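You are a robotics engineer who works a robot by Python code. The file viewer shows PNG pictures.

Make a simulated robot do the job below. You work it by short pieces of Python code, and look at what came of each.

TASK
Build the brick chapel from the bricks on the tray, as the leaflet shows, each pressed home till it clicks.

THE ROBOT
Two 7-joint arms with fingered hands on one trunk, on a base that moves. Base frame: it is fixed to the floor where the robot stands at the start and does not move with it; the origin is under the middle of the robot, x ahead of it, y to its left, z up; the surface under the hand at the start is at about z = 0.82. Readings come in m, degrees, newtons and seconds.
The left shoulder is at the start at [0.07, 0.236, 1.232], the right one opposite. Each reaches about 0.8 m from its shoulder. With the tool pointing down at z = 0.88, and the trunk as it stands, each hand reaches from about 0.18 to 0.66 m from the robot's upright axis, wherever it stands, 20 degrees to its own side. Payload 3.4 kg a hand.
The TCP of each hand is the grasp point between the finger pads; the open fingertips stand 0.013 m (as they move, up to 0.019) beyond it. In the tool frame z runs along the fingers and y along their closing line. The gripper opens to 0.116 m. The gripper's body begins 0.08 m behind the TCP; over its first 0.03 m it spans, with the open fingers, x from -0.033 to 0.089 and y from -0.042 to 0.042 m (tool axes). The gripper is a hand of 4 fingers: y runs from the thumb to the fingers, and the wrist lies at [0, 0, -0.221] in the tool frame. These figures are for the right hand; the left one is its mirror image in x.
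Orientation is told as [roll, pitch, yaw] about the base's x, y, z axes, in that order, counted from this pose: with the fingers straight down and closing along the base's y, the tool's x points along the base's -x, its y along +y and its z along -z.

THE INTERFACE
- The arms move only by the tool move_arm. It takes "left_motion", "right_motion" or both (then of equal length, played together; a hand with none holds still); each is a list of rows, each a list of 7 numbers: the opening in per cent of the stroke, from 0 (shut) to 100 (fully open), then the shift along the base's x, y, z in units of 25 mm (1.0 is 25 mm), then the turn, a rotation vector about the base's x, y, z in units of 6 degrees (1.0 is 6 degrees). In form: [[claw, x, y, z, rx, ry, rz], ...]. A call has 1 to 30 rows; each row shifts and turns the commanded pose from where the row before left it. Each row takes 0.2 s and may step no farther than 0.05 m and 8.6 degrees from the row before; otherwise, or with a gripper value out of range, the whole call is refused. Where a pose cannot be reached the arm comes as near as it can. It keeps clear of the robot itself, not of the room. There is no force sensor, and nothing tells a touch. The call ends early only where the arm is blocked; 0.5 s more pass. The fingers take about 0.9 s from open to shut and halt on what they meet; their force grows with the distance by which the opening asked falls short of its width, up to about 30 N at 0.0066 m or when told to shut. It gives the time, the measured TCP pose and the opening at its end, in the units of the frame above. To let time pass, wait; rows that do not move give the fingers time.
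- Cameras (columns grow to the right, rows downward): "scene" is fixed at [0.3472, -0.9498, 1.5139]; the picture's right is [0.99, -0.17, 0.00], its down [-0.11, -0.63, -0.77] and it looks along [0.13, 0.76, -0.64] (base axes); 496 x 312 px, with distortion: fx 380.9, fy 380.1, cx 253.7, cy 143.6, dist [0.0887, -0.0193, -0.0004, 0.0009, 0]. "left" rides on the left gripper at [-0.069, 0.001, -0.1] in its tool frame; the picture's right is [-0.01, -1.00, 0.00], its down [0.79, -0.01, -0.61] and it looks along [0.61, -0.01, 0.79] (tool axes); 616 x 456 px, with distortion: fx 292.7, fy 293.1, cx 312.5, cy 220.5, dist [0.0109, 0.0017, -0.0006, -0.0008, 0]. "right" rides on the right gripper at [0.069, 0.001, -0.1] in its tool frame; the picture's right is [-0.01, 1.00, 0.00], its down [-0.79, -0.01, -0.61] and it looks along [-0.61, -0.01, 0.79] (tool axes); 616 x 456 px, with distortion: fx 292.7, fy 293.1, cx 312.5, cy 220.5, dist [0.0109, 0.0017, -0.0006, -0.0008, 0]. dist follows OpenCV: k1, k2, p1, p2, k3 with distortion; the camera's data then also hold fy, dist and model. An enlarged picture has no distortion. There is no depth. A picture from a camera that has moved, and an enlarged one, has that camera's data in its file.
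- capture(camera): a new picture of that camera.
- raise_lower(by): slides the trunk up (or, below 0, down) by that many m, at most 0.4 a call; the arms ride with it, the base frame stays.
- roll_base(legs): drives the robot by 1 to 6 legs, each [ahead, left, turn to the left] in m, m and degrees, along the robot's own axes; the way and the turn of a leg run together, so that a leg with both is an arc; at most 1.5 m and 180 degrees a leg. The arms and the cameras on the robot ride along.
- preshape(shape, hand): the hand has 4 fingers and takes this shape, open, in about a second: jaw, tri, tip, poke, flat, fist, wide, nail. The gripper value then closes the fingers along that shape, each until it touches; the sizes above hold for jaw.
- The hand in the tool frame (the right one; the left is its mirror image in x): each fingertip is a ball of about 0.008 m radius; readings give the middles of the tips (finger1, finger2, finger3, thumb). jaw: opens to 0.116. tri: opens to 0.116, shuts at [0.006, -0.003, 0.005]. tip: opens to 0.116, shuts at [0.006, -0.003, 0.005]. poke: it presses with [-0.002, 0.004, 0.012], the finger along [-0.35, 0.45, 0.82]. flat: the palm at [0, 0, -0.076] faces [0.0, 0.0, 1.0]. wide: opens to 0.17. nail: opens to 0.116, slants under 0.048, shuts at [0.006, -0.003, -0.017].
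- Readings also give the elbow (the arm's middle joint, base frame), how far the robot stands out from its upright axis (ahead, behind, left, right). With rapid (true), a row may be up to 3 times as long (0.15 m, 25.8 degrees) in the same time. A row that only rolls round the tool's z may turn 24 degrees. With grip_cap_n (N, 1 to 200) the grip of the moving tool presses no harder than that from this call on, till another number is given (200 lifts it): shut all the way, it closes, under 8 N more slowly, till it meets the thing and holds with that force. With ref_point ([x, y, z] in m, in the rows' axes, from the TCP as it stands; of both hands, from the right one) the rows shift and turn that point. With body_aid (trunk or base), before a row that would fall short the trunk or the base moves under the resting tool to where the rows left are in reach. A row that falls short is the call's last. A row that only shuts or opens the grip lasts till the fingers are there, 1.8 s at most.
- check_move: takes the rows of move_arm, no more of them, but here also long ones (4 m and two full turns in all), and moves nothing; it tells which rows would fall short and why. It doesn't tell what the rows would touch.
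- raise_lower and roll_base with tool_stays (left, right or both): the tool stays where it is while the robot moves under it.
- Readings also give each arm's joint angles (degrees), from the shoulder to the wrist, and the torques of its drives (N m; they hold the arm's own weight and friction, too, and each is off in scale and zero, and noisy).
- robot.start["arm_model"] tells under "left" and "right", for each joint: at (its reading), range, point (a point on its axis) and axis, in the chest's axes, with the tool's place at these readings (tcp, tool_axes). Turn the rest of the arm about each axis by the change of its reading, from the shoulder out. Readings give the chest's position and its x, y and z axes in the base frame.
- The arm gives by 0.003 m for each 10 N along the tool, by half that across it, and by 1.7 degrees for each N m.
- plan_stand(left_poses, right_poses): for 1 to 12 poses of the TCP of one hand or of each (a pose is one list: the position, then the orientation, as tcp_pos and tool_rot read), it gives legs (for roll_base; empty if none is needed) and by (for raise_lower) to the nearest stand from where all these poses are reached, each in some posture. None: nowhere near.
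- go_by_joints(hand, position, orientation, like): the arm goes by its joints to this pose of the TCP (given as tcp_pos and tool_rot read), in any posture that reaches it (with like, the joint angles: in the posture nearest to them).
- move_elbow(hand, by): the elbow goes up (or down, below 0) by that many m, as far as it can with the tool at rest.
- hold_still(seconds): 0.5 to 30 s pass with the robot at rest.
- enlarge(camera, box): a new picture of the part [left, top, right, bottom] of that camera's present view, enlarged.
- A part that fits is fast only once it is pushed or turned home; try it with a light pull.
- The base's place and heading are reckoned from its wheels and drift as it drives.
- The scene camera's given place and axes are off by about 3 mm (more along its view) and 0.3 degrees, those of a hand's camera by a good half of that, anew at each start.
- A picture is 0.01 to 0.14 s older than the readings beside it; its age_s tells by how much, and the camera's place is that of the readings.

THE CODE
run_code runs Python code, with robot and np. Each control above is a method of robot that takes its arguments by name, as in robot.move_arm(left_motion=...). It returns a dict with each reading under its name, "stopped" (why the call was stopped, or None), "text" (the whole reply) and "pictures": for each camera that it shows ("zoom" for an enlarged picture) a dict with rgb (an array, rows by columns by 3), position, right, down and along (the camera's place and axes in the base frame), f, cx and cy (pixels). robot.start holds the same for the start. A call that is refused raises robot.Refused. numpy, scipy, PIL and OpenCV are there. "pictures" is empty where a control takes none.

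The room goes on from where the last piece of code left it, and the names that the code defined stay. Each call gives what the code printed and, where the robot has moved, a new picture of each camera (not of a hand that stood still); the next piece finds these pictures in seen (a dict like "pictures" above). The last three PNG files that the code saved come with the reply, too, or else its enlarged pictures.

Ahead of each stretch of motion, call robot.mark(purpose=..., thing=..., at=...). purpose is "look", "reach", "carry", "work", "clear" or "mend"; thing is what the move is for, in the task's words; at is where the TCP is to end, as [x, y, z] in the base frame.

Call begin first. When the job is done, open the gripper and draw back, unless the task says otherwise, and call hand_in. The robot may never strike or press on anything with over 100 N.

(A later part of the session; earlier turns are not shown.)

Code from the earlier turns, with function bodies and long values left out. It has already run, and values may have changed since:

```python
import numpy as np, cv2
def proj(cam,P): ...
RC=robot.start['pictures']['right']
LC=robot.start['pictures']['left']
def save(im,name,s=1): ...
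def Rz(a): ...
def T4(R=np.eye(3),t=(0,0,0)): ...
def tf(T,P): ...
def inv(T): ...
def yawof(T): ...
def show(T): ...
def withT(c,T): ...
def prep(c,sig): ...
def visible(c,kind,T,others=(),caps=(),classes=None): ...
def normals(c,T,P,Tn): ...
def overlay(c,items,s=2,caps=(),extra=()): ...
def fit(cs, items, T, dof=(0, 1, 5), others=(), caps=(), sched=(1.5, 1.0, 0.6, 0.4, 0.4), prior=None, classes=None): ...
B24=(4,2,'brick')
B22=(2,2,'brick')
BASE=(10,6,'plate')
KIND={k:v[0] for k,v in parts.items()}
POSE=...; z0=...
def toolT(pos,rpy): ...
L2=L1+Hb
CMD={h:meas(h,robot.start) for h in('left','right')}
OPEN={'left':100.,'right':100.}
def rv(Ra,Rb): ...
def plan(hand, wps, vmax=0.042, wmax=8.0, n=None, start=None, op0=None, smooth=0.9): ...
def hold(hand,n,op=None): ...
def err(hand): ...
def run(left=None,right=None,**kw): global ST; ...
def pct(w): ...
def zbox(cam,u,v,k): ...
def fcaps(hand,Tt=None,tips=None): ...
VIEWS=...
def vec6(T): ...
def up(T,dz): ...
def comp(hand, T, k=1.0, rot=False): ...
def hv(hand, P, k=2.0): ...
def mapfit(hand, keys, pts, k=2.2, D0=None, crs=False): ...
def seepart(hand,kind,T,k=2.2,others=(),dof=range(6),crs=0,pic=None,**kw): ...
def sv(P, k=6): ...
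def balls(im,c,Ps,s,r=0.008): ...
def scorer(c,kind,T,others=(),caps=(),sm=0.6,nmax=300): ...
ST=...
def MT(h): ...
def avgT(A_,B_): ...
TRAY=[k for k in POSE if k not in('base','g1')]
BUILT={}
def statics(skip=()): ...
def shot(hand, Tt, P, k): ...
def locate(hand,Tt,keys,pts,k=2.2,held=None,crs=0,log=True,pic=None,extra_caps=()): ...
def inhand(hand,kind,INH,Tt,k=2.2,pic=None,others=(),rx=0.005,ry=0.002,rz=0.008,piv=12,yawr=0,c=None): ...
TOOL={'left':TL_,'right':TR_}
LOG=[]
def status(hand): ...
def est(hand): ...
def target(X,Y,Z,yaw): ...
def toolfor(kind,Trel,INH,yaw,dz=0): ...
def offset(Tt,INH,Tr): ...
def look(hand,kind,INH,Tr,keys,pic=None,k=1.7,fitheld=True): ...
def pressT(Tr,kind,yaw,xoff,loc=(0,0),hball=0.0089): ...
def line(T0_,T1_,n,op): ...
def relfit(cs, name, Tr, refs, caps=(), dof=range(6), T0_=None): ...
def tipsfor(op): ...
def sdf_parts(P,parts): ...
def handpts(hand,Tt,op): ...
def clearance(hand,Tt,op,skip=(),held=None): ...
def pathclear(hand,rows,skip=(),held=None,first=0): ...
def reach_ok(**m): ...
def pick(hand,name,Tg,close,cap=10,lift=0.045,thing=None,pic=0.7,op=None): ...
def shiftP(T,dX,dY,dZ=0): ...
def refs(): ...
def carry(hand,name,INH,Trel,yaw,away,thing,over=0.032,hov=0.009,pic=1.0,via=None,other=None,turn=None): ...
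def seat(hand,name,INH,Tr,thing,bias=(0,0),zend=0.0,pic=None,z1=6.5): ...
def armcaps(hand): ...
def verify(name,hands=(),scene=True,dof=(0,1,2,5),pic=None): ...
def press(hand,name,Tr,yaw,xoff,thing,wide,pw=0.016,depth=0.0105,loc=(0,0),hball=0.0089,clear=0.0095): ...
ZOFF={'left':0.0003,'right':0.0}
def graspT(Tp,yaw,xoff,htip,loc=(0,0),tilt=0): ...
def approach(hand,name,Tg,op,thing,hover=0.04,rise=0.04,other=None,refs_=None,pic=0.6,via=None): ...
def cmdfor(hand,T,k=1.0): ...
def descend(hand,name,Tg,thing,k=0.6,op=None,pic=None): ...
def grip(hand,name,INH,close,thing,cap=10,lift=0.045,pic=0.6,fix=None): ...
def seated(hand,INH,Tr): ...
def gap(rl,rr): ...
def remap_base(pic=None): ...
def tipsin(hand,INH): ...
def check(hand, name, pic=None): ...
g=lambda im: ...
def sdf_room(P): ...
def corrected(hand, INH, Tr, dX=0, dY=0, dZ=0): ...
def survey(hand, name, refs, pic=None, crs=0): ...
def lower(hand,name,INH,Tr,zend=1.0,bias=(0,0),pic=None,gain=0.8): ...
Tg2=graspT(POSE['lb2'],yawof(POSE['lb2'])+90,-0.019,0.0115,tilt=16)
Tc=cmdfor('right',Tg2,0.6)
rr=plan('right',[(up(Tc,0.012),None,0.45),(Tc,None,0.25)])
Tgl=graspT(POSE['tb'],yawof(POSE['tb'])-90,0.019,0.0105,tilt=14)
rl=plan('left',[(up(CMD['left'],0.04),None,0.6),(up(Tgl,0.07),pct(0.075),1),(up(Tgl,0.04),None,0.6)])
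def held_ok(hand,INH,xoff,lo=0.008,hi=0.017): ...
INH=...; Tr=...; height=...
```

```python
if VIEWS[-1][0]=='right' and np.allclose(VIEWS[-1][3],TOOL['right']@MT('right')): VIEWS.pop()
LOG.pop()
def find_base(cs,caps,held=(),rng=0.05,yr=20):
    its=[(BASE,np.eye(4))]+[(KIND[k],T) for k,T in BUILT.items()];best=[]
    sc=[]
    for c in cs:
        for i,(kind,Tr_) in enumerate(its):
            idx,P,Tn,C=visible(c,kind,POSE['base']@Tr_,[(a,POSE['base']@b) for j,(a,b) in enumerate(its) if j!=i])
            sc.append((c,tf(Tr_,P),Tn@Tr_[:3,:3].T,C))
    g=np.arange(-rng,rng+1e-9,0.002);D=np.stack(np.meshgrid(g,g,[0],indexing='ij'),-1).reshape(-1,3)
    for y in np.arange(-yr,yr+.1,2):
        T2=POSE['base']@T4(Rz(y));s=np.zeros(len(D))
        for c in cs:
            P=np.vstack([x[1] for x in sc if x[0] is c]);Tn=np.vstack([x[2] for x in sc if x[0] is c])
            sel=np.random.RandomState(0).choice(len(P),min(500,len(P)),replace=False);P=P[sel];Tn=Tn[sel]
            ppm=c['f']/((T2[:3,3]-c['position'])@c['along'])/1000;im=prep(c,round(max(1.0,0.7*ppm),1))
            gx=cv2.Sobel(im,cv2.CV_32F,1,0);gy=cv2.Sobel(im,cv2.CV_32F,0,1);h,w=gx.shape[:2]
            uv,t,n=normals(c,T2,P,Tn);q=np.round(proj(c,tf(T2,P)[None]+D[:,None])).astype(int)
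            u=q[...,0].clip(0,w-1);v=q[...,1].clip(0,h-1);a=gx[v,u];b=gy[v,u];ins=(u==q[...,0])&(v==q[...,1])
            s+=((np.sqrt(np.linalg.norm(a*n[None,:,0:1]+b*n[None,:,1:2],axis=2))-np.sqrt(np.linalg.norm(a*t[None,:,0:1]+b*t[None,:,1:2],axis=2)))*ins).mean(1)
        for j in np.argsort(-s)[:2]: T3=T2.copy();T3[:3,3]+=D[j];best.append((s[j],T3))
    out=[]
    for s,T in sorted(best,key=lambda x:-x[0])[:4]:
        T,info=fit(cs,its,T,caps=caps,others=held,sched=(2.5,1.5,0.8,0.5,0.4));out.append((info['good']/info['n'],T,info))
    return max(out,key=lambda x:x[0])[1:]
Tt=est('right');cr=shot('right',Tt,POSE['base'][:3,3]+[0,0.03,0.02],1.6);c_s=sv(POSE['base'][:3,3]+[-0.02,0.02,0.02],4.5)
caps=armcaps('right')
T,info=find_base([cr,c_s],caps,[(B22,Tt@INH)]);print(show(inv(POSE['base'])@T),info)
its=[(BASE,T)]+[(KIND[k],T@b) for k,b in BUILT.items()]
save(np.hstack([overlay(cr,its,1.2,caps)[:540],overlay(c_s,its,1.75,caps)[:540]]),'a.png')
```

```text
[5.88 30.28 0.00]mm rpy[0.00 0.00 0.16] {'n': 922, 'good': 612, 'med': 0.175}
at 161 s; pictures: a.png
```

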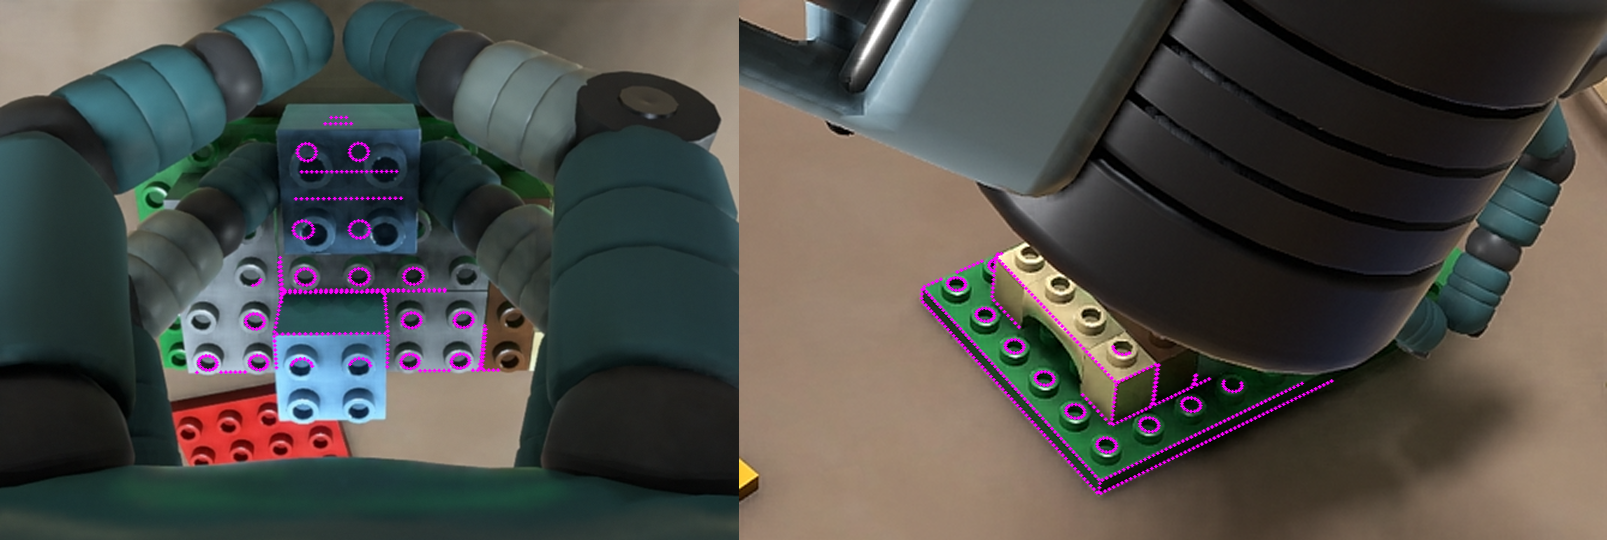

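```python
POSE['base']=T
INH,Tt=look('right',B22,INH,Tr,refs());height('right','lb1',(B22,INH))
remap_base()
c=sv(POSE['base'][:3,3]+[-0.03,0,0.01]);its=[(BASE,np.eye(4))]+[(KIND[k],b) for k,b in BUILT.items()]
T,info=fit([c],its,POSE['base'],caps=armcaps('right'));print(show(inv(POSE['base'])@T),info)
if info['good']>0.7*info['n']: POSE['base']=T
INH,Tt=look('right',B22,INH,Tr,refs(),pic=0.6)
print(ST['time'])
```

```text
in tool [-22.60 -0.37 14.36]mm rpy[-164.27 -0.51 -90.05] {'n': 94, 'good': 92, 'med': 0.036}
{'n': 473, 'good': 389, 'med': 0.087} true-cmd [-0.65  2.2   0.69] [-0.09  0.44  0.36]
offset from home (plate axes) [-6.30 -31.63 10.15]mm rpy[0.34 1.23 0.62]
lb1 height off home (177, 0.05, 180)
plate moved [-0.17 -0.07 0.00]mm rpy[0.00 0.00 -0.03] {'n': 517, 'good': 447, 'med': 0.073}
[-0.08 -0.10 0.00]mm rpy[0.00 0.00 0.01] {'n': 522, 'good': 459, 'med': 0.066}
in tool [-22.61 -0.38 14.37]mm rpy[-164.25 -0.51 -90.06] {'n': 94, 'good': 93, 'med': 0.036}
{'n': 473, 'good': 389, 'med': 0.083} true-cmd [-0.83  1.93  0.73] [-0.09  0.43  0.34]
offset from home (plate axes) [-6.30 -31.64 10.17]mm rpy[0.35 1.22 0.61]
156.1
at 173 s; pictures: a.png
```

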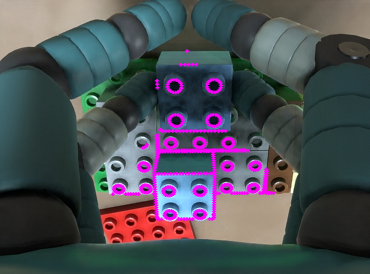

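```python
def seat(hand,name,INH,Tr,thing,bias=(0,0),zend=1.0,pic=None,z1=6.6):
    robot.mark(purpose='carry',thing=thing,at=((POSE['base']@Tr)@inv(INH))[:3,3].tolist())
    v=vec6(offset(TOOL[hand],INH,Tr))*1000
    if np.abs(v[:2]-bias).max()>0.6 or abs(v[5])>10:
        T1=corrected(hand,INH,Tr,*bias,z1);n=int(np.clip(np.ceil(np.linalg.norm(v[:2])/10),2,6))
        run(**{hand:line(CMD[hand],T1,n,OPEN[hand])})
        INH,Tt=look(hand,KIND[name],INH,Tr,refs())
        v=vec6(offset(Tt,INH,Tr))*1000
    if np.abs(v[:2]-bias).max()>1.8: print('too far off');return INH
    return lower(hand,name,INH,Tr,zend,bias,pic,gain=1.0)
INH=seat('right','lb2',INH,Tr,'second light blue 2x2 brick',bias=(0,-0.15),zend=1.2,pic=0.6)
print(seated('right',INH,Tr))
```

```text
right t 174.1 read-cmd [-0.1  2.1 -0.7] [0.1 0.3 0.6] open 0.0216 q [65, 18, -95, 87, -123, 89, 53]
in tool [-22.59 -0.29 14.31]mm rpy[-164.18 -0.72 -90.20] {'n': 94, 'good': 94, 'med': 0.038}
{'n': 387, 'good': 333, 'med': 0.085} true-cmd [0.53 1.43 0.99] [0.08 0.3  0.5 ]
offset from home (plate axes) [1.02 -1.06 6.96]mm rpy[0.26 0.49 0.24]
right t 177.5 read-cmd [0.3 1.  3.2] [0.3 0.2 0.7] open 0.0217 q [65, 17, -96, 87, -124, 88, 54]
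in tool [-22.34 -0.38 13.72]mm rpy[-164.46 -0.79 -90.20] {'n': 95, 'good': 93, 'med': 0.042}
{'n': 404, 'good': 354, 'med': 0.07} true-cmd [0.35 1.28 2.9 ] [0.2  0.28 0.54]
offset from home (plate axes) [-0.12 -0.27 3.77]mm rpy[0.08 0.50 0.27]
True
at 180 s; pictures: scene, right, a.png
```

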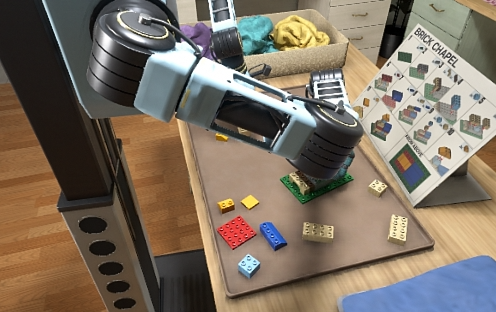

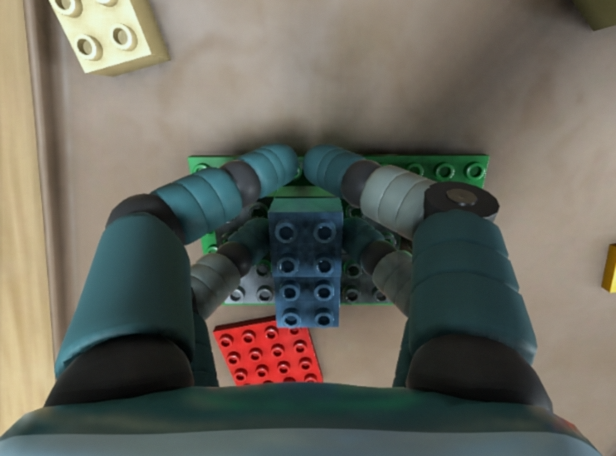

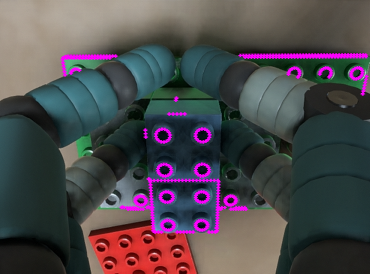

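```python
press('right','lb2',Tr,111.3,-0.019,'second light blue 2x2 brick',0.042,pw=0.004,hball=0.0117,clear=0.007,depth=0.0115)
check('right','lb2',pic=0.7)
```

```text
right t 185.4 read-cmd [ 2.   0.5 10.4] [ 0.9 -0.4  0.1] open 0.004 q [63, 27, -88, 90, -114, 79, 44]
[[0.0195, 0.0101, 0.0048], [-0.0184, 0.0129, 0.0044], [-0.0189, -0.0078, 0.0033], [0.0184, -0.0098, 0.0045]]
lb2 height off home (good, mm, n) (23, np.float64(-0.26), 25) ref {'n': 646, 'good': 543, 'med': 0.066} true-cmd [ 2.6  0.6 11.4]
at 185 s; pictures: scene, right, a.png
```

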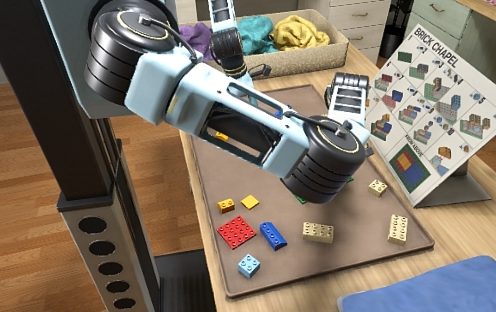

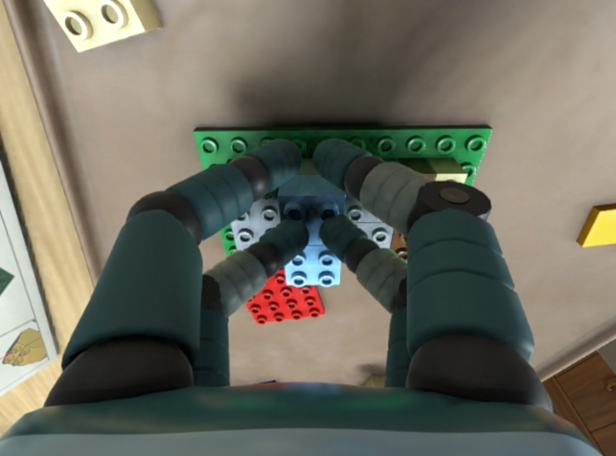

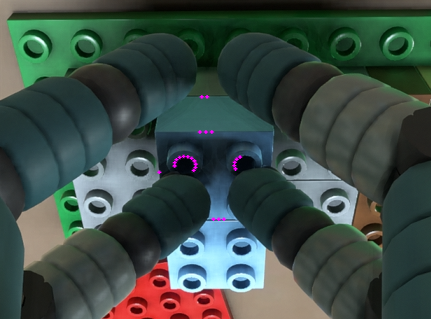

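```python
def swap(hs,ns,Tgs,ops,hd,nd,Tgd,thing,k=0.5,hover=0.04,rise=0.04,via=None,pic=0.55):
    # hs leaves the model for above its next brick ns; hd goes down at its brick nd
    Tc=cmdfor(hd,Tgd,k);rd=plan(hd,[(up(Tc,0.012),None,0.45),(Tc,None,0.25)])
    rs=plan(hs,[(up(CMD[hs],0.012),None,0.3),(up(CMD[hs],rise),None,0.6)]+(via or [])+[(up(Tgs,hover+0.025),pct(ops),1),(up(Tgs,hover),None,0.6)])
    a=pathclear(hs,rs,first=3);b=pathclear(hd,rd,[nd]);print(len(rs),len(rd),a,b,'next grasp',clearance(hs,Tgs,pct(ops),[ns]))
    assert a[0]>2 and b[0]>-0.6 and reach_ok(**{hs:rs,hd:rd})
    robot.mark(purpose='reach',thing=thing,at=Tgd[:3,3].tolist())
    run(**{hs:rs,hd:rd})
    INH,info=inhand(hd,KIND[nd],inv(Tgd)@POSE[nd],Tgd,pic=pic);tipsin(hd,INH)
    survey(hs,ns,[])
    return INH
survey('left','tb',[])
Tgl=graspT(POSE['tb'],yawof(POSE['tb'])-90,0.019,0.0105,tilt=14)
Tgr=graspT(POSE['tc'],yawof(POSE['tc'])+90,-0.019,0.0105,tilt=12)
INH=swap('right','tc',Tgr,0.075,'left','tb',Tgl,'tan 2x4 brick')
```

```text
tb seen off by [-1.7  0.8 -0.5] 0.0 {'n': 310, 'good': 304, 'med': 0.062} true-cmd [0.5 0.7 0.7]
11 5 (22.2, 'lb2', 3) (2.2, 'room', 4) next grasp ((np.float64(8.7), 's2'), np.float64(2.5))
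left t 188.2 read-cmd [-0.7  1.   1.2] [-0.   0.   0.2] open 0.0753 q [71, 57, -128, 134, -154, 65, 11]
right t 188.2 read-cmd [ 0.  -0.   2.7] [0.1 0.3 0.4] open 0.0765 q [58, 53, -88, 114, -119, 89, 84]
in tool [21.70 0.78 15.99]mm rpy[-165.76 0.04 90.23] {'n': 310, 'good': 290, 'med': 0.049}
tips in brick frame [[45.1, -36.4, 20.5], [44.2, 0.9, 11.9], [-46.6, -0.1, 11.4], [-45.8, -37.5, 19.7]]
tc seen off by [-0.8  0.4 -0.1] 0.1 {'n': 310, 'good': 306, 'med': 0.042} true-cmd [ 0.8 -0.4  2.8]
at 188 s; pictures: scene, right, left, a.png
```

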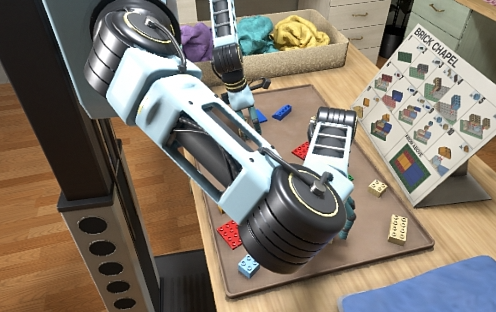

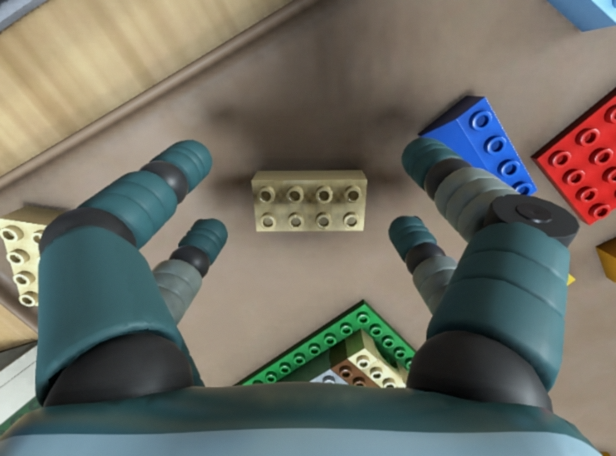

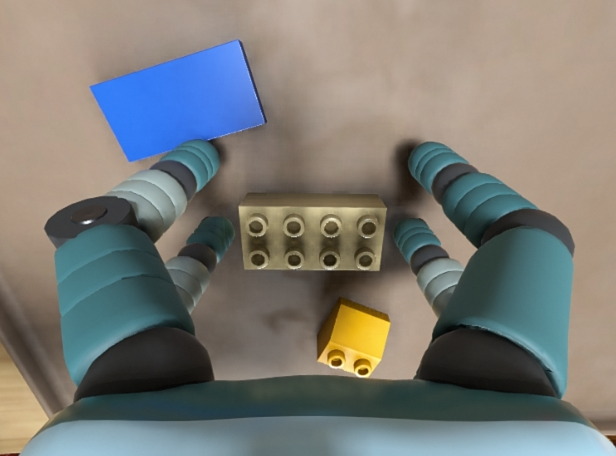

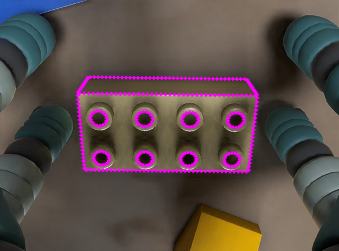

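```python
INH=grip('left','tb',INH,0.044,'tan 2x4 brick',lift=0.06,pic=None);tipsin('left',INH)
if held_ok('left',INH,0.019):
    Th,_=toolfor(B24,target(48,0,L2,90),INH,21.3,0.009)
    print('wrists',np.linalg.norm(tf(Th,[0,0,-.221])-tf(CMD['right'],[0,0,-.221])))
    INH,Tr=carry('left','tb',INH,target(48,0,L2,90),21.3,(3.5,0),'tan 2x4 brick',over=0.036,pic=0.7)
    height('left','lb2',(B24,INH))
```

```text
left t 189.8 read-cmd [-0.7  1.1  1.1] [-0.   0.   0.2] open 0.0484 q [71, 57, -128, 134, -154, 65, 11]
[[-0.0188, 0.0286, 0.0041], [0.019, 0.0375, 0.005], [0.0192, -0.038, 0.0049], [-0.0186, -0.0293, 0.0051]]
left t 191.5 read-cmd [-0.9 -0.3  0.6] [-0.   0.   0.2] open 0.048 q [78, 63, -124, 144, -146, 71, 7]
[[-0.0195, 0.03, 0.0037], [0.0185, 0.0376, 0.0055], [0.019, -0.0375, 0.0049], [-0.0195, -0.0303, 0.0046]]
in tool [21.61 0.18 15.66]mm rpy[-165.84 -0.13 90.18] {'n': 269, 'good': 261, 'med': 0.081}
tips in brick frame [[29.9, -36.8, 21.7], [37.4, -0.4, 10.7], [-37.7, -0.0, 11.0], [-30.4, -37.3, 20.7]]
wrists 0.1493829319023808
12 rows, clear (4.0, 'lb1', 11)
left t 195.0 read-cmd [-1.6  0.4 -0.1] [-0.  -0.2  0.1] open 0.0475 q [72, 5, -103, 76, -119, 74, 11]
in tool [21.39 0.15 15.84]mm rpy[-166.04 -0.07 90.18] {'n': 260, 'good': 258, 'med': 0.05}
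{'n': 1490, 'good': 1209, 'med': 0.106} true-cmd [-0.99 -0.26 -0.63] [-0.01 -0.    0.03]
offset from home (plate axes) [2.74 0.08 8.25]mm rpy[0.04 -0.20 0.05]
lb2 height off home (118, 0.11, 137)
at 195 s; pictures: scene, left, a.png
```

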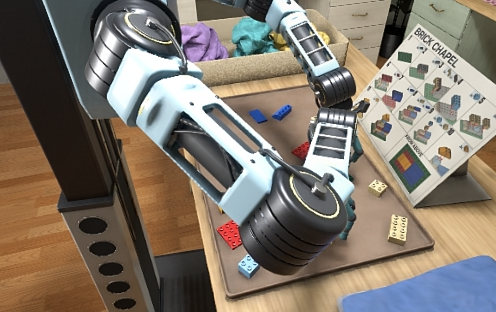

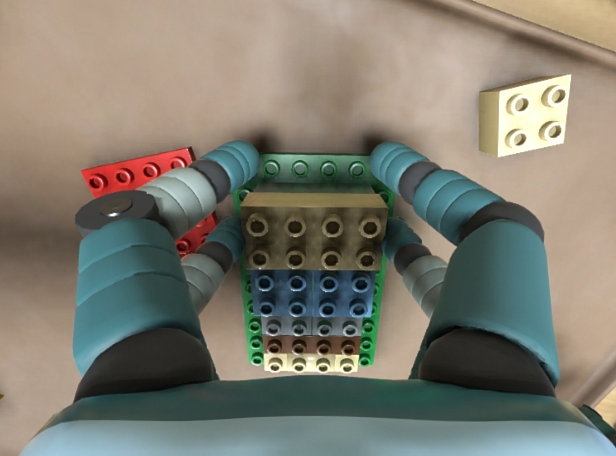

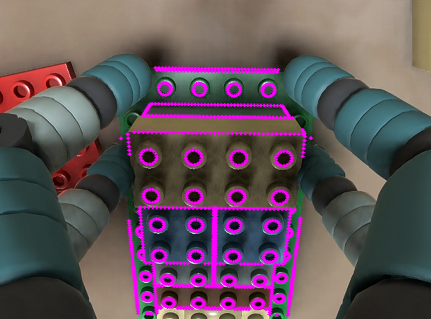

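```python
def seated(hand,INH,Tr):
    v=vec6(offset(TOOL[hand],INH,Tr))
    return np.abs(v[:2]).max()<0.0008 and v[2]<0.004 and np.degrees(np.abs(v[3:])).max()<2.5
INH=seat('left','tb',INH,Tr,'tan 2x4 brick',bias=(0.15,0),zend=0.8)
if seated('left',INH,Tr):
    press('left','tb',Tr,21.3,0.019,'tan 2x4 brick',0.074)
    check('left','tb',pic=0.6)
```

```text
left t 195.7 read-cmd [ 0.2  1.  -0.1] [-0.  -0.3  0.3] open 0.0475 q [72, 5, -103, 76, -119, 74, 11]
in tool [21.34 0.16 15.82]mm rpy[-166.13 -0.07 90.18] {'n': 260, 'good': 259, 'med': 0.06}
{'n': 1484, 'good': 1220, 'med': 0.101} true-cmd [0.48 0.2  0.52] [-0.11 -0.16  0.09]
offset from home (plate axes) [1.77 -0.17 7.74]mm rpy[-0.15 -0.20 0.05]
left t 196.6 read-cmd [-1.1  1.1  2.3] [-0.2 -0.   0. ] open 0.0475 q [71, 4, -103, 75, -120, 74, 11]
in tool [21.22 0.24 15.48]mm rpy[-166.32 -0.16 90.10] {'n': 259, 'good': 254, 'med': 0.058}
{'n': 1419, 'good': 1177, 'med': 0.103} true-cmd [0.49 0.05 2.68] [-0.26 -0.03  0.11]
offset from home (plate axes) [0.08 -0.10 3.37]mm rpy[-0.35 -0.21 0.14]
left t 204.2 read-cmd [-0.6  1.1  2.4] [-0.2  0.   0.3] open 0.0367 q [70, 4, -97, 65, -106, 74, -5]
[[-0.019, 0.0102, -0.0003], [0.0193, 0.0355, 0.0037], [0.0188, -0.0368, 0.0045], [-0.0183, -0.0159, 0.0009]]
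tb height off home (good, mm, n) (57, np.float64(-0.32), 146) ref {'n': 1239, 'good': 899, 'med': 0.105} true-cmd [1.  1.1 2.8]
at 206 s; pictures: scene, left, a.png
```

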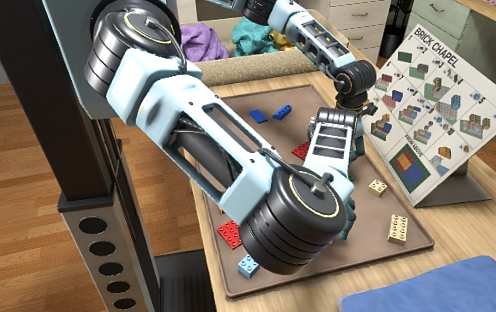

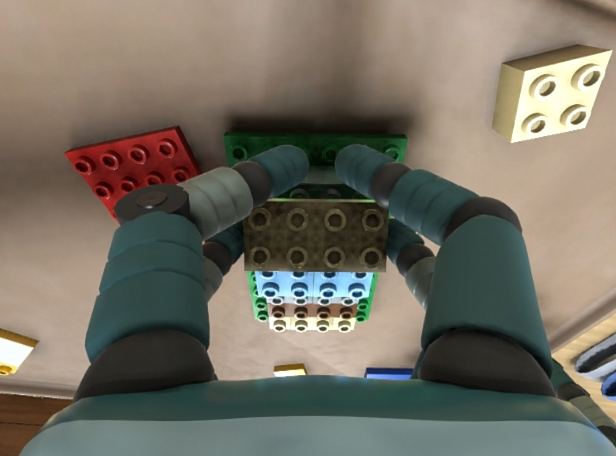

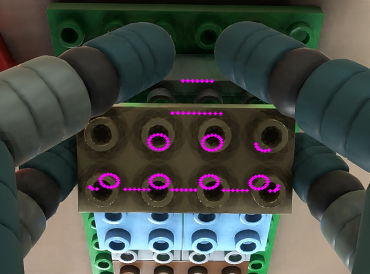

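```python
del BUILT['tb']
Tt=TOOL['left']
INH2,info=inhand('left',B24,INH,Tt,pic=1.0,piv=32,rx=0.008,rz=0.012,ry=0.003);tipsin('left',INH2)
print('offset',show(offset(Tt,INH2,Tr)))
print(ST['text'])
```

```text
in tool [23.95 -0.74 13.17]mm rpy[-150.20 0.19 90.24] {'n': 147, 'good': 141, 'med': 0.06}
tips in brick frame [[11.2, -30.6, 33.0], [36.3, 0.7, 10.4], [-36.0, -0.2, 10.3], [-14.9, -30.6, 31.7]]
offset [-4.12 -0.16 11.93]mm rpy[-0.10 29.91 0.08]
time: 204.2
left_tcp_pos: [0.681, -0.2773, 0.8759]
left_tool_rot: [-0.2, 0.1, 21.4]
left_opening: 0.0367
left_shape: jaw
left_fingertips: [[-0.019, 0.0102, -0.0003], [0.0193, 0.0355, 0.0037], [0.0188, -0.0368, 0.0045], [-0.0183, -0.0159, 0.0009]]
left_joint angles: [69.5, 4.3, -96.6, 64.6, -105.6, 74.0, -5.0]
left_joint torques: [10.72, -3.25, 4.04, 1.4, 0.29, -0.2, -0.32]
left_elbow: [0.5253, -0.0293, 1.1903]
right_tcp_pos: [0.5654, -0.4851, 0.8878]
right_tool_rot: [0.2, 11.9, 70.6]
right_opening: 0.0766
right_shape: jaw
right_fingertips: [[0.019, 0.0445, 0.0049], [-0.0191, 0.0446, 0.0052], [-0.0185, -0.0454, 0.0051], [0.0196, -0.0452, 0.0051]]
right_joint angles: [57.5, 52.6, -88.0, 114.0, -119.3, 88.6, 84.2]
right_joint torques: [8.52, 2.15, 4.75, 1.25, -0.03, 0.11, 0.02]
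right_elbow: [0.4262, -0.6955, 1.1864]
left joints allow a turn about the tool's z of: [160.0, -180.0]
trunk travel left (down, up): [-0.794, 0.146]
robot x, y, heading: [0.2008, -0.2575, 0.1]
stands out: [0.575, 0.263, 0.296, 0.5]
chest position: [0.2026, -0.2591, 1.2883]
chest axes: [[1.0, 0.0024, -0.0023], [-0.0024, 1.0, 0.0007], [0.0023, -0.0007, 1.0]]
at 208 s; pictures: a.png
```

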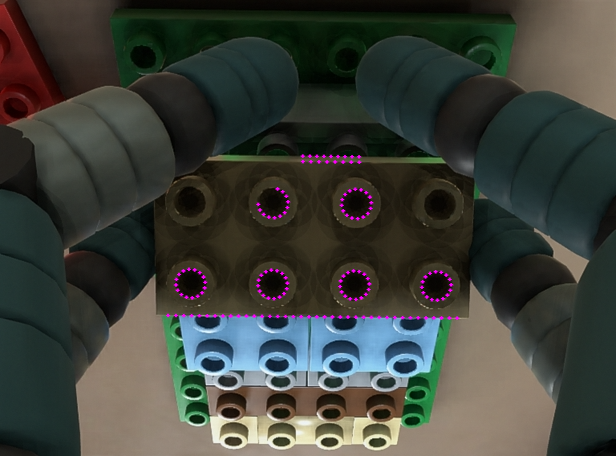

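```python
INH=INH2
Tw=shiftP(POSE['base']@Tr,4,0,16)@inv(INH)
T1=shiftP(CMD['left'],2,0,12)
rows=np.vstack([line(CMD['left'],T1,2,OPEN['left']),line(T1,Tw,5,OPEN['left'])])
print(pathclear('left',np.column_stack([np.full(len(rows),pct(0.057)),rows[:,1:]]),held=(B24,INH),first=2),np.linalg.norm(tf(Tw,[0,0,-.221])-tf(CMD['right'],[0,0,-.221])))
if reach_ok(left=rows):
    robot.mark(purpose='mend',thing='tan 2x4 brick',at=((POSE['base']@Tr)@inv(INH))[:3,3].tolist())
    run(left=rows);print(ST['left_fingertips'])
    INH,Tt=look('left',B24,INH,Tr,refs(),pic=0.7)
```

```text
(2.0, 'lb2', 5) 0.12475364327697874
left t 212.5 read-cmd [-1.7 -0.3 -0.1] [0.  0.  0.2] open 0.0367 q [74, 2, -110, 83, -133, 79, 26]
[[-0.019, 0.0102, -0.0003], [0.0193, 0.0355, 0.0037], [0.0188, -0.0368, 0.0045], [-0.0183, -0.0159, 0.0009]]
in tool [23.02 -0.64 14.26]mm rpy[-156.29 0.59 90.60] {'n': 155, 'good': 136, 'med': 0.1}
{'n': 800, 'good': 445, 'med': 0.188} true-cmd [-1.05 -0.35  0.21] [-0.03  0.25  0.17]
offset from home (plate axes) [4.15 0.14 15.79]mm rpy[0.60 -5.84 -0.01]
at 215 s; pictures: scene, left, a.png
```

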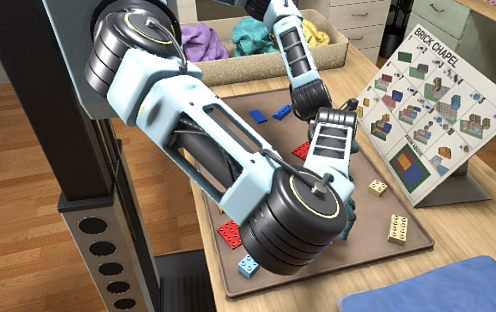

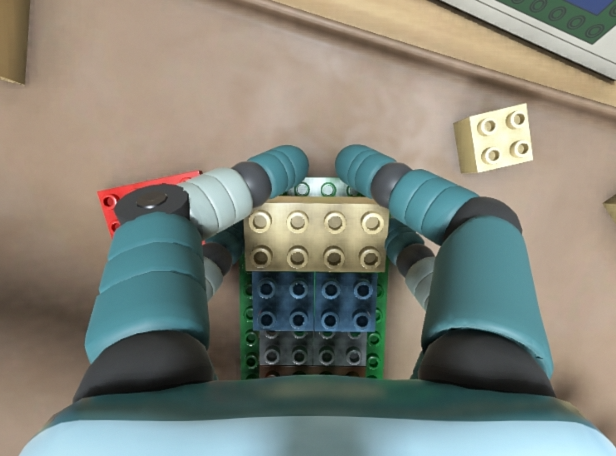

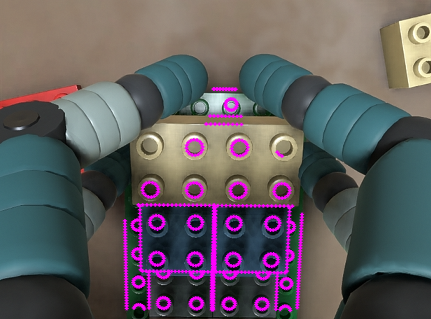

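```python
run(left=line(CMD['left'],corrected('left',INH,Tr,1.5,0,8),3,OPEN['left']))
INH,Tt=look('left',B24,INH,Tr,refs());height('left','lb1',(B24,INH));height('left','lb2',(B24,INH))
v=vec6(offset(Tt,INH,Tr))
if np.degrees(np.abs(v[3:])).max()<2:
    INH=seat('left','tb',INH,Tr,'tan 2x4 brick',bias=(0.15,0),zend=0.8,pic=0.7)
print(seated('left',INH,Tr))
```

```text
left t 218.0 read-cmd [-0.3  0.8  0. ] [-0.1 -0.   0.1] open 0.0367 q [73, 4, -108, 81, -129, 76, 22]
in tool [22.88 -0.64 14.18]mm rpy[-156.64 0.51 90.49] {'n': 155, 'good': 144, 'med': 0.06}
{'n': 830, 'good': 636, 'med': 0.105} true-cmd [0.6  1.54 0.2 ] [-0.27  0.21  0.29]
offset from home (plate axes) [3.81 1.03 8.15]mm rpy[-0.31 -0.06 0.19]
lb1 height off home (142, -0.0, 148)
lb2 height off home (154, 0.1, 170)
left t 221.8 read-cmd [ 0.4 -0.4 -0.5] [-0.3 -0.3  0.3] open 0.0367 q [73, 3, -108, 81, -129, 76, 22]
in tool [22.94 -0.66 14.25]mm rpy[-156.61 0.45 90.48] {'n': 155, 'good': 143, 'med': 0.06}
{'n': 832, 'good': 641, 'med': 0.107} true-cmd [1.45 0.78 0.47] [-0.31 -0.22  0.42]
offset from home (plate axes) [0.79 -1.15 6.68]mm rpy[-0.42 -0.07 0.12]
left t 225.4 read-cmd [ 0.8 -2.   1.8] [-0.2 -0.   0.2] open 0.0367 q [72, 3, -108, 80, -129, 75, 21]
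in tool [22.34 -0.92 13.73]mm rpy[-157.69 0.36 90.57] {'n': 155, 'good': 143, 'med': 0.06}
{'n': 917, 'good': 341, 'med': 0.293} true-cmd [ 2.39 -0.9   2.47] [-0.38  0.82  0.48]
offset from home (plate axes) [0.39 -2.05 3.77]mm rpy[-0.17 -0.14 0.06]
False
at 228 s; pictures: scene, left, a.png
```

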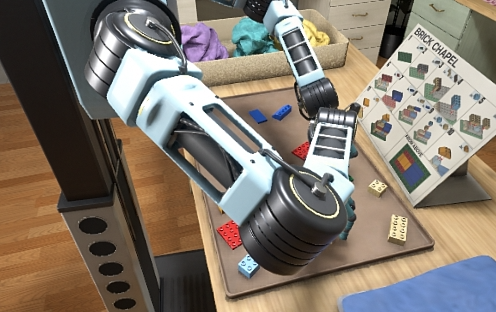

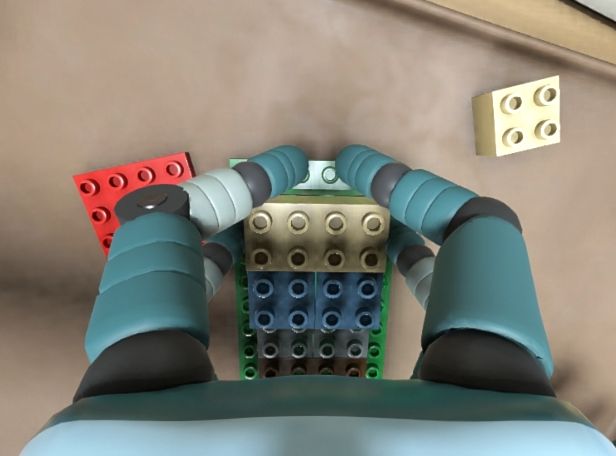

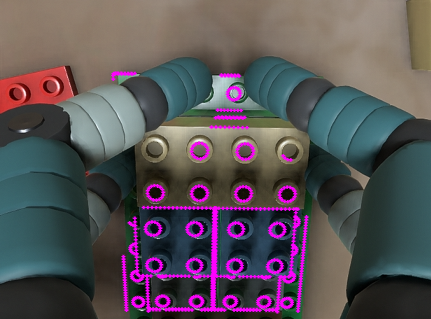

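```python
def locate_model(hand,Tt,keys,held=None,z=None):
    c0=withT(RC if hand=='right' else LC,Tt@MT(hand));z=z or POSE['base'][2,3]+0.02
    cs=[zbox(hand,u,v,2.0) for u,v in[(215.,150.),(410.,150.),(312.,270.)]]
    cs=[withT(c,Tt@MT(hand)) for c in cs];caps=fcaps(hand,Tt)
    its=[(KIND[j],POSE[j] if j not in BUILT else POSE['base']@BUILT[j]) for j in keys]
    hd=[] if held is None else [(held[0],Tt@held[1])]
    g=np.arange(-0.005,0.0051,0.001);D=np.stack(np.meshgrid(g,g,[-0.002,0,0.002],indexing='ij'),-1).reshape(-1,3);s=np.zeros(len(D))
    for c in cs:
        for i,(kind,T) in enumerate(its):
            o=[x for j,x in enumerate(its) if j!=i]+hd;n=len(visible(c,kind,T,o,caps)[0])
            if n>12: s+=scorer(c,kind,T,o,caps,sm=0.5,nmax=120)(T,D)*min(n,120)
    C=T4(t=tf(Tt,[0,0,0.02]));best=None
    for d in(D[s.argmax()],np.zeros(3)):
        T,info=fit(cs,[(a,inv(C)@b) for a,b in its],T4(t=d)@C,dof=(0,1,2,5),caps=caps,others=hd,sched=(1.5,0.9))
        T,info=fit(cs,[(a,inv(C)@b) for a,b in its],T,dof=range(6),caps=caps,others=hd,sched=(0.7,0.4,0.4))
        if best is None or info['good']>best[1]['good']: best=(T,info)
        if info['good']>0.7*info['n']: break
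    return inv(best[0]@inv(C))@Tt,best[1]
def look(hand,kind,INH,Tr,keys,pic=None,k=1.7,fitheld=True):
    Tt=est(hand)
    if fitheld: INH,i1=inhand(hand,kind,INH,Tt)
    P=(POSE['base']@Tr)[:3,3]
    Tt,info=locate_model(hand,Tt,keys,(kind,INH));TOOL[hand]=Tt;QUAL[hand]=info['good']/info['n']
    print(info,'true-cmd',np.round((Tt[:3,3]-CMD[hand][:3,3])*1000,1),np.round(np.degrees(rv(CMD[hand][:3,:3],Tt[:3,:3])),1),'OFFSET',show(offset(Tt,INH,Tr)))
    if pic or QUAL[hand]<0.55:
        c=shot(hand,Tt,P+[0,0,0.01],k)
        its=[(KIND[j],POSE[j] if j not in BUILT else POSE['base']@BUILT[j]) for j in keys]+[(kind,Tt@INH)]
        save(overlay(c,its,pic or 1,fcaps(hand,Tt)),'a.png')
    assert QUAL[hand]>0.5,'poor fit'
    return INH,Tt
QUAL={}
INH,Tt=look('left',B24,INH,Tr,refs(),pic=0.7);print(seated('left',INH,Tr))
```

```text
in tool [22.38 -0.97 13.91]mm rpy[-157.73 0.20 90.47] {'n': 154, 'good': 145, 'med': 0.061}
{'n': 813, 'good': 637, 'med': 0.107} true-cmd [1.2 0.9 2.5] [-0.2  0.2  0.5] OFFSET [0.17 0.00 3.49]mm rpy[-0.36 -0.80 0.10]
True
at 233 s; pictures: a.png
```

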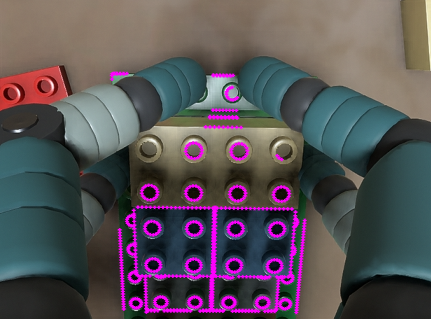

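```python
def release(hand,wide,width,thing):
    robot.mark(purpose='clear',thing=thing,at=TOOL[hand][:3,3].tolist())
    for i in range(3):
        run(**{hand:hold(hand,1,pct(wide))});f=np.abs(np.array(ST[hand+'_fingertips'])[:,1]);print('tips',np.round(f*1000,1))
        if f.min()>width/2+0.008+0.001: return True
    return False
def press(hand,name,Tr,yaw,xoff,thing,wide,pw=0.016,depth=0.0105,loc=(0,0),hball=0.0089,clear=0.0095,width=None):
    assert release(hand,wide,width or wide-0.0105,thing)
    Tw=pressT(Tr,KIND[name],yaw,xoff,loc,hball);Tp_=cmdfor(hand,Tw);Tp_[2,3]=Tw[2,3]-ZOFF[hand]
    Tup=up(Tp_,clear);n=max(2,int(np.ceil(np.degrees(np.linalg.norm(rv(CMD[hand][:3,:3],Tup[:3,:3])))/8.2)))
    rows=np.vstack([line(CMD[hand],Tup,n,pct(wide)),hold(hand,1,pct(pw)),line(Tup,up(Tp_,-depth),5,pct(pw))])
    robot.mark(purpose='work',thing=thing,at=Tw[:3,3].tolist())
    run(**{hand:rows});print(ST[hand+'_fingertips'])
    BUILT[name]=Tr
def check(hand,name,pic=None):
    Tr=BUILT[name];Tt=est(hand);keys=[k for k in refs() if k!=name]
    INH=inv(Tt)@POSE['base']@Tr;P=(POSE['base']@Tr)[:3,3]
    Tt,info=locate_model(hand,Tt,keys,(KIND[name],INH));TOOL[hand]=Tt
    c=shot(hand,Tt,P+[0,0,0.01],2.5);out=[];its=statics([name]+TRAY);caps=fcaps(hand,Tt)
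    for dz in(0,0.0016,0.0032):
        try:
            T,i2=fit([c],[(KIND[name],np.eye(4))],up(POSE['base']@Tr,dz),dof=(2,),others=its,caps=caps);out.append((i2['good'],round(float(T[2,3]-P[2])*1000,2),i2['n']))
        except ValueError: out.append((0,np.nan,0))
    print(name,'height off home (good, mm, n)',max(out),'ref',info,'true-cmd',np.round((Tt[:3,3]-CMD[hand][:3,3])*1000,1))
    if pic: save(overlay(c,[(KIND[name],POSE['base']@Tr)],pic,caps,its),'a.png')
    return max(out)[1]
press('left','tb',Tr,21.3,0.019,'tan 2x4 brick',0.076,width=0.0635)
check('left','tb',pic=0.6)
```

```text
left t 233.6 read-cmd [-1.3 -0.2  0.7] [-0.1  0.3  0.3] open 0.0753 q [72, 3, -108, 80, -129, 75, 22]
tips [46.8 46.3 45.7 45.9]
left t 237.4 read-cmd [-0.1  1.2  9.2] [-0.4  0.4  0.1] open 0.0173 q [70, 4, -97, 65, -104, 74, -5]
[[-0.019, 0.0153, 0.0055], [0.0193, 0.0147, 0.0039], [0.0182, -0.0159, 0.0039], [-0.0191, -0.0162, 0.004]]
tb height off home (good, mm, n) (78, 0.13, 83) ref {'n': 1035, 'good': 834, 'med': 0.104} true-cmd [0.8 1.6 9. ]
at 237 s; pictures: scene, left, a.png
```

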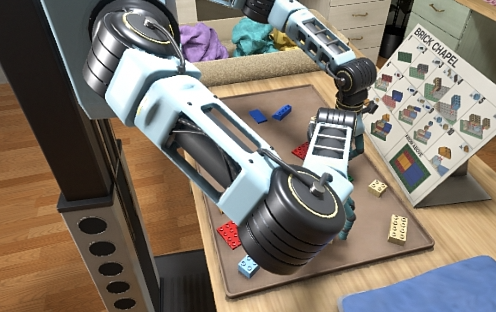

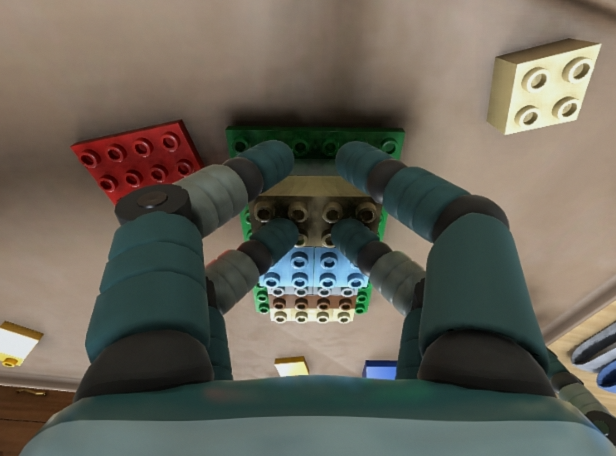

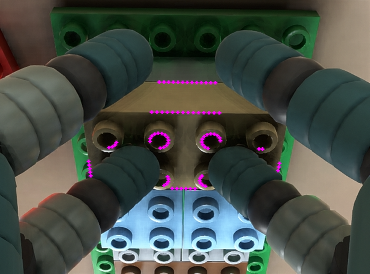

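```python
survey('right','tc',[])
Tgr=graspT(POSE['tc'],yawof(POSE['tc'])+90,-0.019,0.0105,tilt=12)
Tc=cmdfor('right',Tgr,0.7);rr=plan('right',[(up(Tc,0.012),None,0.45),(Tc,None,0.25)])
Tpark=toolT([0.615,-0.10,0.94],[0,0,100])
rl=plan('left',[(up(CMD['left'],0.012),None,0.3),(up(CMD['left'],0.04),None,0.6),(Tpark,pct(0.076),1)])
print(len(rl),pathclear('left',rl,first=3),pathclear('right',rr,['tc']))
if reach_ok(left=rl,right=rr):
    robot.mark(purpose='reach',thing='second tan 2x4 brick',at=Tgr[:3,3].tolist())
    run(left=rl,right=rr)
    INH,info=inhand('right',B24,inv(Tgr)@POSE['tc'],Tgr);tipsin('right',INH)
    q=tf(inv(INH),[-0.019,0,0.005])
    if abs(q[1])<0.003 and 0.0088<q[2]<0.0125:
        INH=grip('right','tc',INH,0.044,'second tan 2x4 brick',lift=0.06,pic=None);tipsin('right',INH)
        if held_ok('right',INH,-0.019):
            INH,Tr=carry('right','tc',INH,target(-16,0,L2,90),21.3,(-3.5,0),'second tan 2x4 brick',over=0.036,pic=0.6)
```

```text
tc seen off by [-0.7 -0.6 -0.4] 0.2 {'n': 310, 'good': 298, 'med': 0.049} true-cmd [ 0.5 -0.9  1.9]
14 (24.7, 'tb', 3) (1.2, 'room', 4)
left t 241.5 read-cmd [0.3 0.3 0.9] [-0.2 -0.1  0.2] open 0.0766 q [72, 47, -92, 111, -107, 80, 76]
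right t 241.5 read-cmd [ 1.2 -0.5 -0.4] [0.1 0.3 0.5] open 0.0766 q [55, 50, -92, 108, -122, 83, 84]
in tool [-20.44 0.60 14.16]mm rpy[-167.76 0.25 -89.48] {'n': 302, 'good': 288, 'med': 0.054}
tips in brick frame [[-43.5, -36.9, 17.7], [-43.9, 0.2, 9.3], [46.1, 0.4, 9.0], [46.2, -36.8, 17.1]]
right t 242.8 read-cmd [ 1.2 -0.5 -0.5] [0.1 0.3 0.5] open 0.0474 q [55, 50, -92, 108, -122, 83, 84]
[[0.0182, 0.0219, 0.003], [-0.019, 0.0378, 0.0049], [-0.0194, -0.0364, 0.0053], [0.0187, -0.028, 0.0044]]
right t 244.3 read-cmd [ 1.6  0.1 -0.5] [0.2 0.2 0.5] open 0.0474 q [60, 53, -88, 116, -117, 90, 84]
[[0.0182, 0.0219, 0.003], [-0.019, 0.0378, 0.0049], [-0.0194, -0.0364, 0.0053], [0.0187, -0.028, 0.0044]]
in tool [-20.40 0.76 13.85]mm rpy[-168.34 0.35 -89.52] {'n': 232, 'good': 220, 'med': 0.045}
tips in brick frame [[-20.7, -35.8, 18.6], [-37.0, 0.2, 9.3], [37.2, 1.0, 8.3], [29.1, -36.2, 16.9]]
11 rows, clear (4.0, 'lb1', 10)
right t 246.8 read-cmd [ 1.   1.5 -2. ] [-0.1  0.2  0.2] open 0.0474 q [55, 22, -82, 90, -113, 92, 136]
in tool [-20.43 0.77 13.79]mm rpy[-168.11 0.13 -89.62] {'n': 232, 'good': 213, 'med': 0.074}
{'n': 1694, 'good': 1414, 'med': 0.103} true-cmd [ 1.8  0.3 -0.5] [-0.2  0.4  0.1] OFFSET [-1.85 -0.32 8.38]mm rpy[0.19 0.27 0.17]
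at 247 s; pictures: scene, right, left, a.png
```

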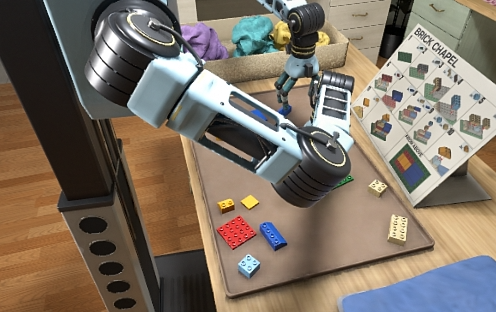

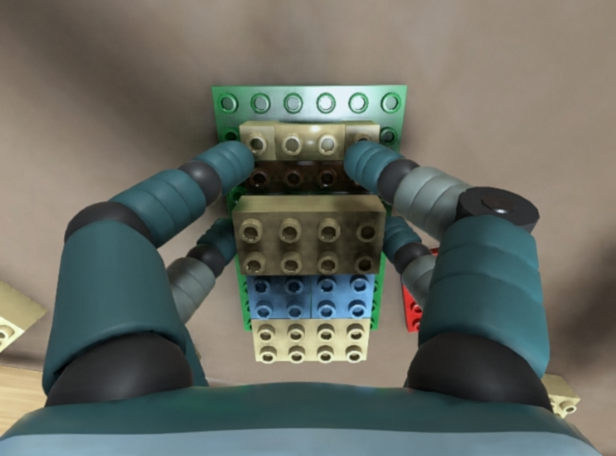

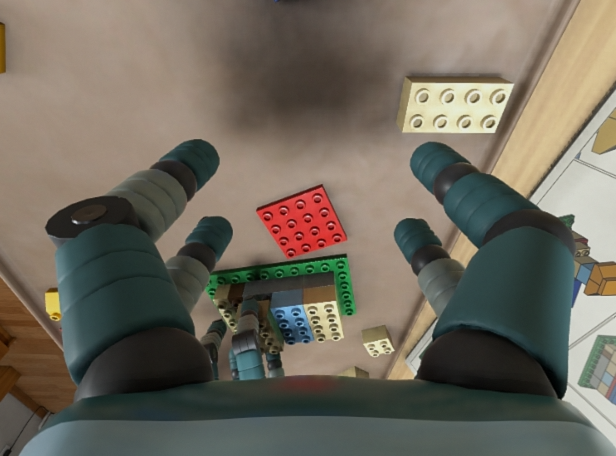

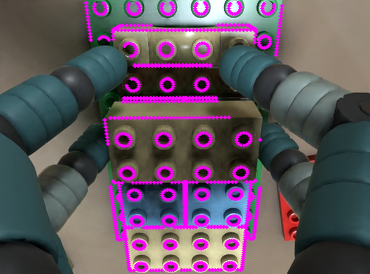

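```python
INH=seat('right','tc',INH,Tr,'second tan 2x4 brick',bias=(-0.15,0),zend=0.8)
if seated('right',INH,Tr):
    press('right','tc',Tr,21.3,-0.019,'second tan 2x4 brick',0.076,width=0.0635)
    check('right','tc')
def side(hand,k=4,P=None,name='a.png',s=1.3):
    P=tf(POSE['base'],[0,0,0.03] if P is None else P);c=shot(hand,est(hand),P,k);save(c['rgb'][::-1,::-1].copy(),name,s);return c
c=side('left',4.5)
```

```text
right t 247.4 read-cmd [ 0.9 -0.3 -1.2] [0.2 0.1 0.3] open 0.0474 q [55, 22, -82, 90, -113, 92, 135]
in tool [-20.49 0.74 13.76]mm rpy[-167.97 0.20 -89.54] {'n': 232, 'good': 206, 'med': 0.084}
{'n': 1698, 'good': 1370, 'med': 0.112} true-cmd [ 1.1 -0.2 -0.5] [0.1 0.2 0.3] OFFSET [-0.80 -0.16 6.77]mm rpy[0.13 0.03 0.13]
right t 248.3 read-cmd [-0.2  0.3  0.5] [ 0.2 -0.1  0.4] open 0.0474 q [55, 22, -82, 89, -114, 92, 135]
in tool [-20.28 0.53 13.16]mm rpy[-168.24 0.36 -89.38] {'n': 233, 'good': 213, 'med': 0.076}
{'n': 1682, 'good': 1412, 'med': 0.108} true-cmd [1.2 0.  1.7] [0.2 0.1 0.2] OFFSET [0.02 -0.06 3.66]mm rpy[-0.04 0.18 -0.09]
right t 249.3 read-cmd [-1.   1.4 -1.7] [ 0.2 -0.   0.4] open 0.0772 q [55, 21, -83, 89, -114, 91, 135]
tips [46.  46.  46.1 46.3]
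right t 253.1 read-cmd [ 1.  -0.1  9. ] [ 0.3 -1.  -0. ] open 0.0179 q [54, 29, -84, 103, -124, 86, 143]
[[0.0189, 0.0158, 0.0051], [-0.0188, 0.0152, 0.0041], [-0.0189, -0.0156, 0.0043], [0.0188, -0.0155, 0.0038]]
tc height off home (good, mm, n) (56, 0.11, 78) ref {'n': 1285, 'good': 1096, 'med': 0.095} true-cmd [1.5 0.8 9.9]
at 253 s; pictures: scene, right, a.png
```

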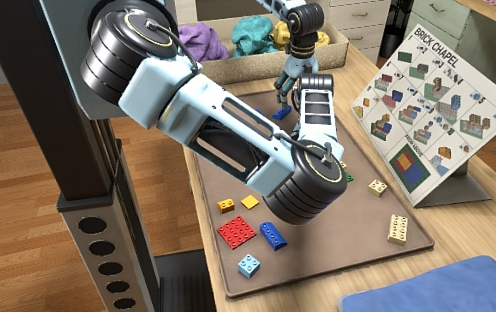

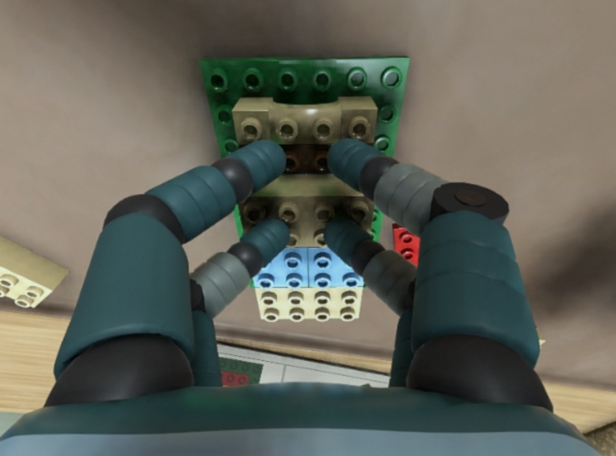

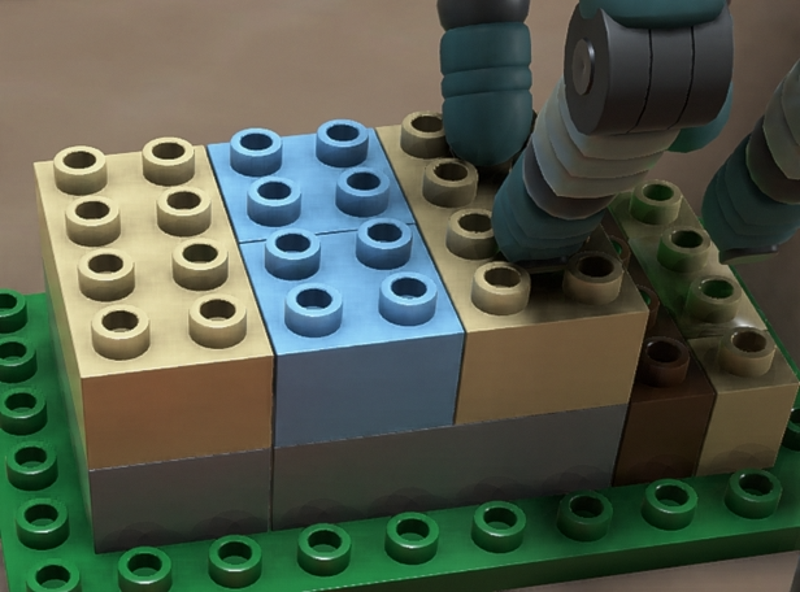

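```python
Tgr=graspT(POSE['td'],yawof(POSE['td'])-90,-0.019,0.0108,loc=(0.001,0))
ok=approach('right','td',Tgr,0.072,'third tan 2x4 brick',pic=None)
Tt=TOOL['right'];c=shot('right',Tt,POSE['td'][:3,3]+[-0.015,-0.03,0.005],2.0)
im=balls(c['rgb'].copy(),c,tf(Tgr,tipsfor(pct(0.072))),1)
for u in proj(c,np.array([[x,-0.5695+0.0924*(x-0.37),z0+0.009] for x in np.arange(0.66,0.8,0.003)]+[[0.7712-0.0924*(y+0.255),y,z0+0.009] for y in np.arange(-0.53,-0.42,0.003)])): cv2.circle(im,(int(u[0]),int(u[1])),2,(255,0,255),-1)
save(im,'a.png')
```

```text
at grasp ((np.float64(30.2), 't22'), np.float64(1.5))
11 rows, clear (16.8, 'tc', 2)
right t 255.8 read-cmd [ 1.8 -0.1 -0.1] [ 0.2 -0.1  0.5] open 0.072 q [55, 36, -69, 76, -117, 82, 157]
td seen off by [ 0.6  0.7 -1.1] 0.1 {'n': 301, 'good': 265, 'med': 0.063} true-cmd [ 1.2 -0.8  1.1]
at 256 s; pictures: scene, right, a.png
```

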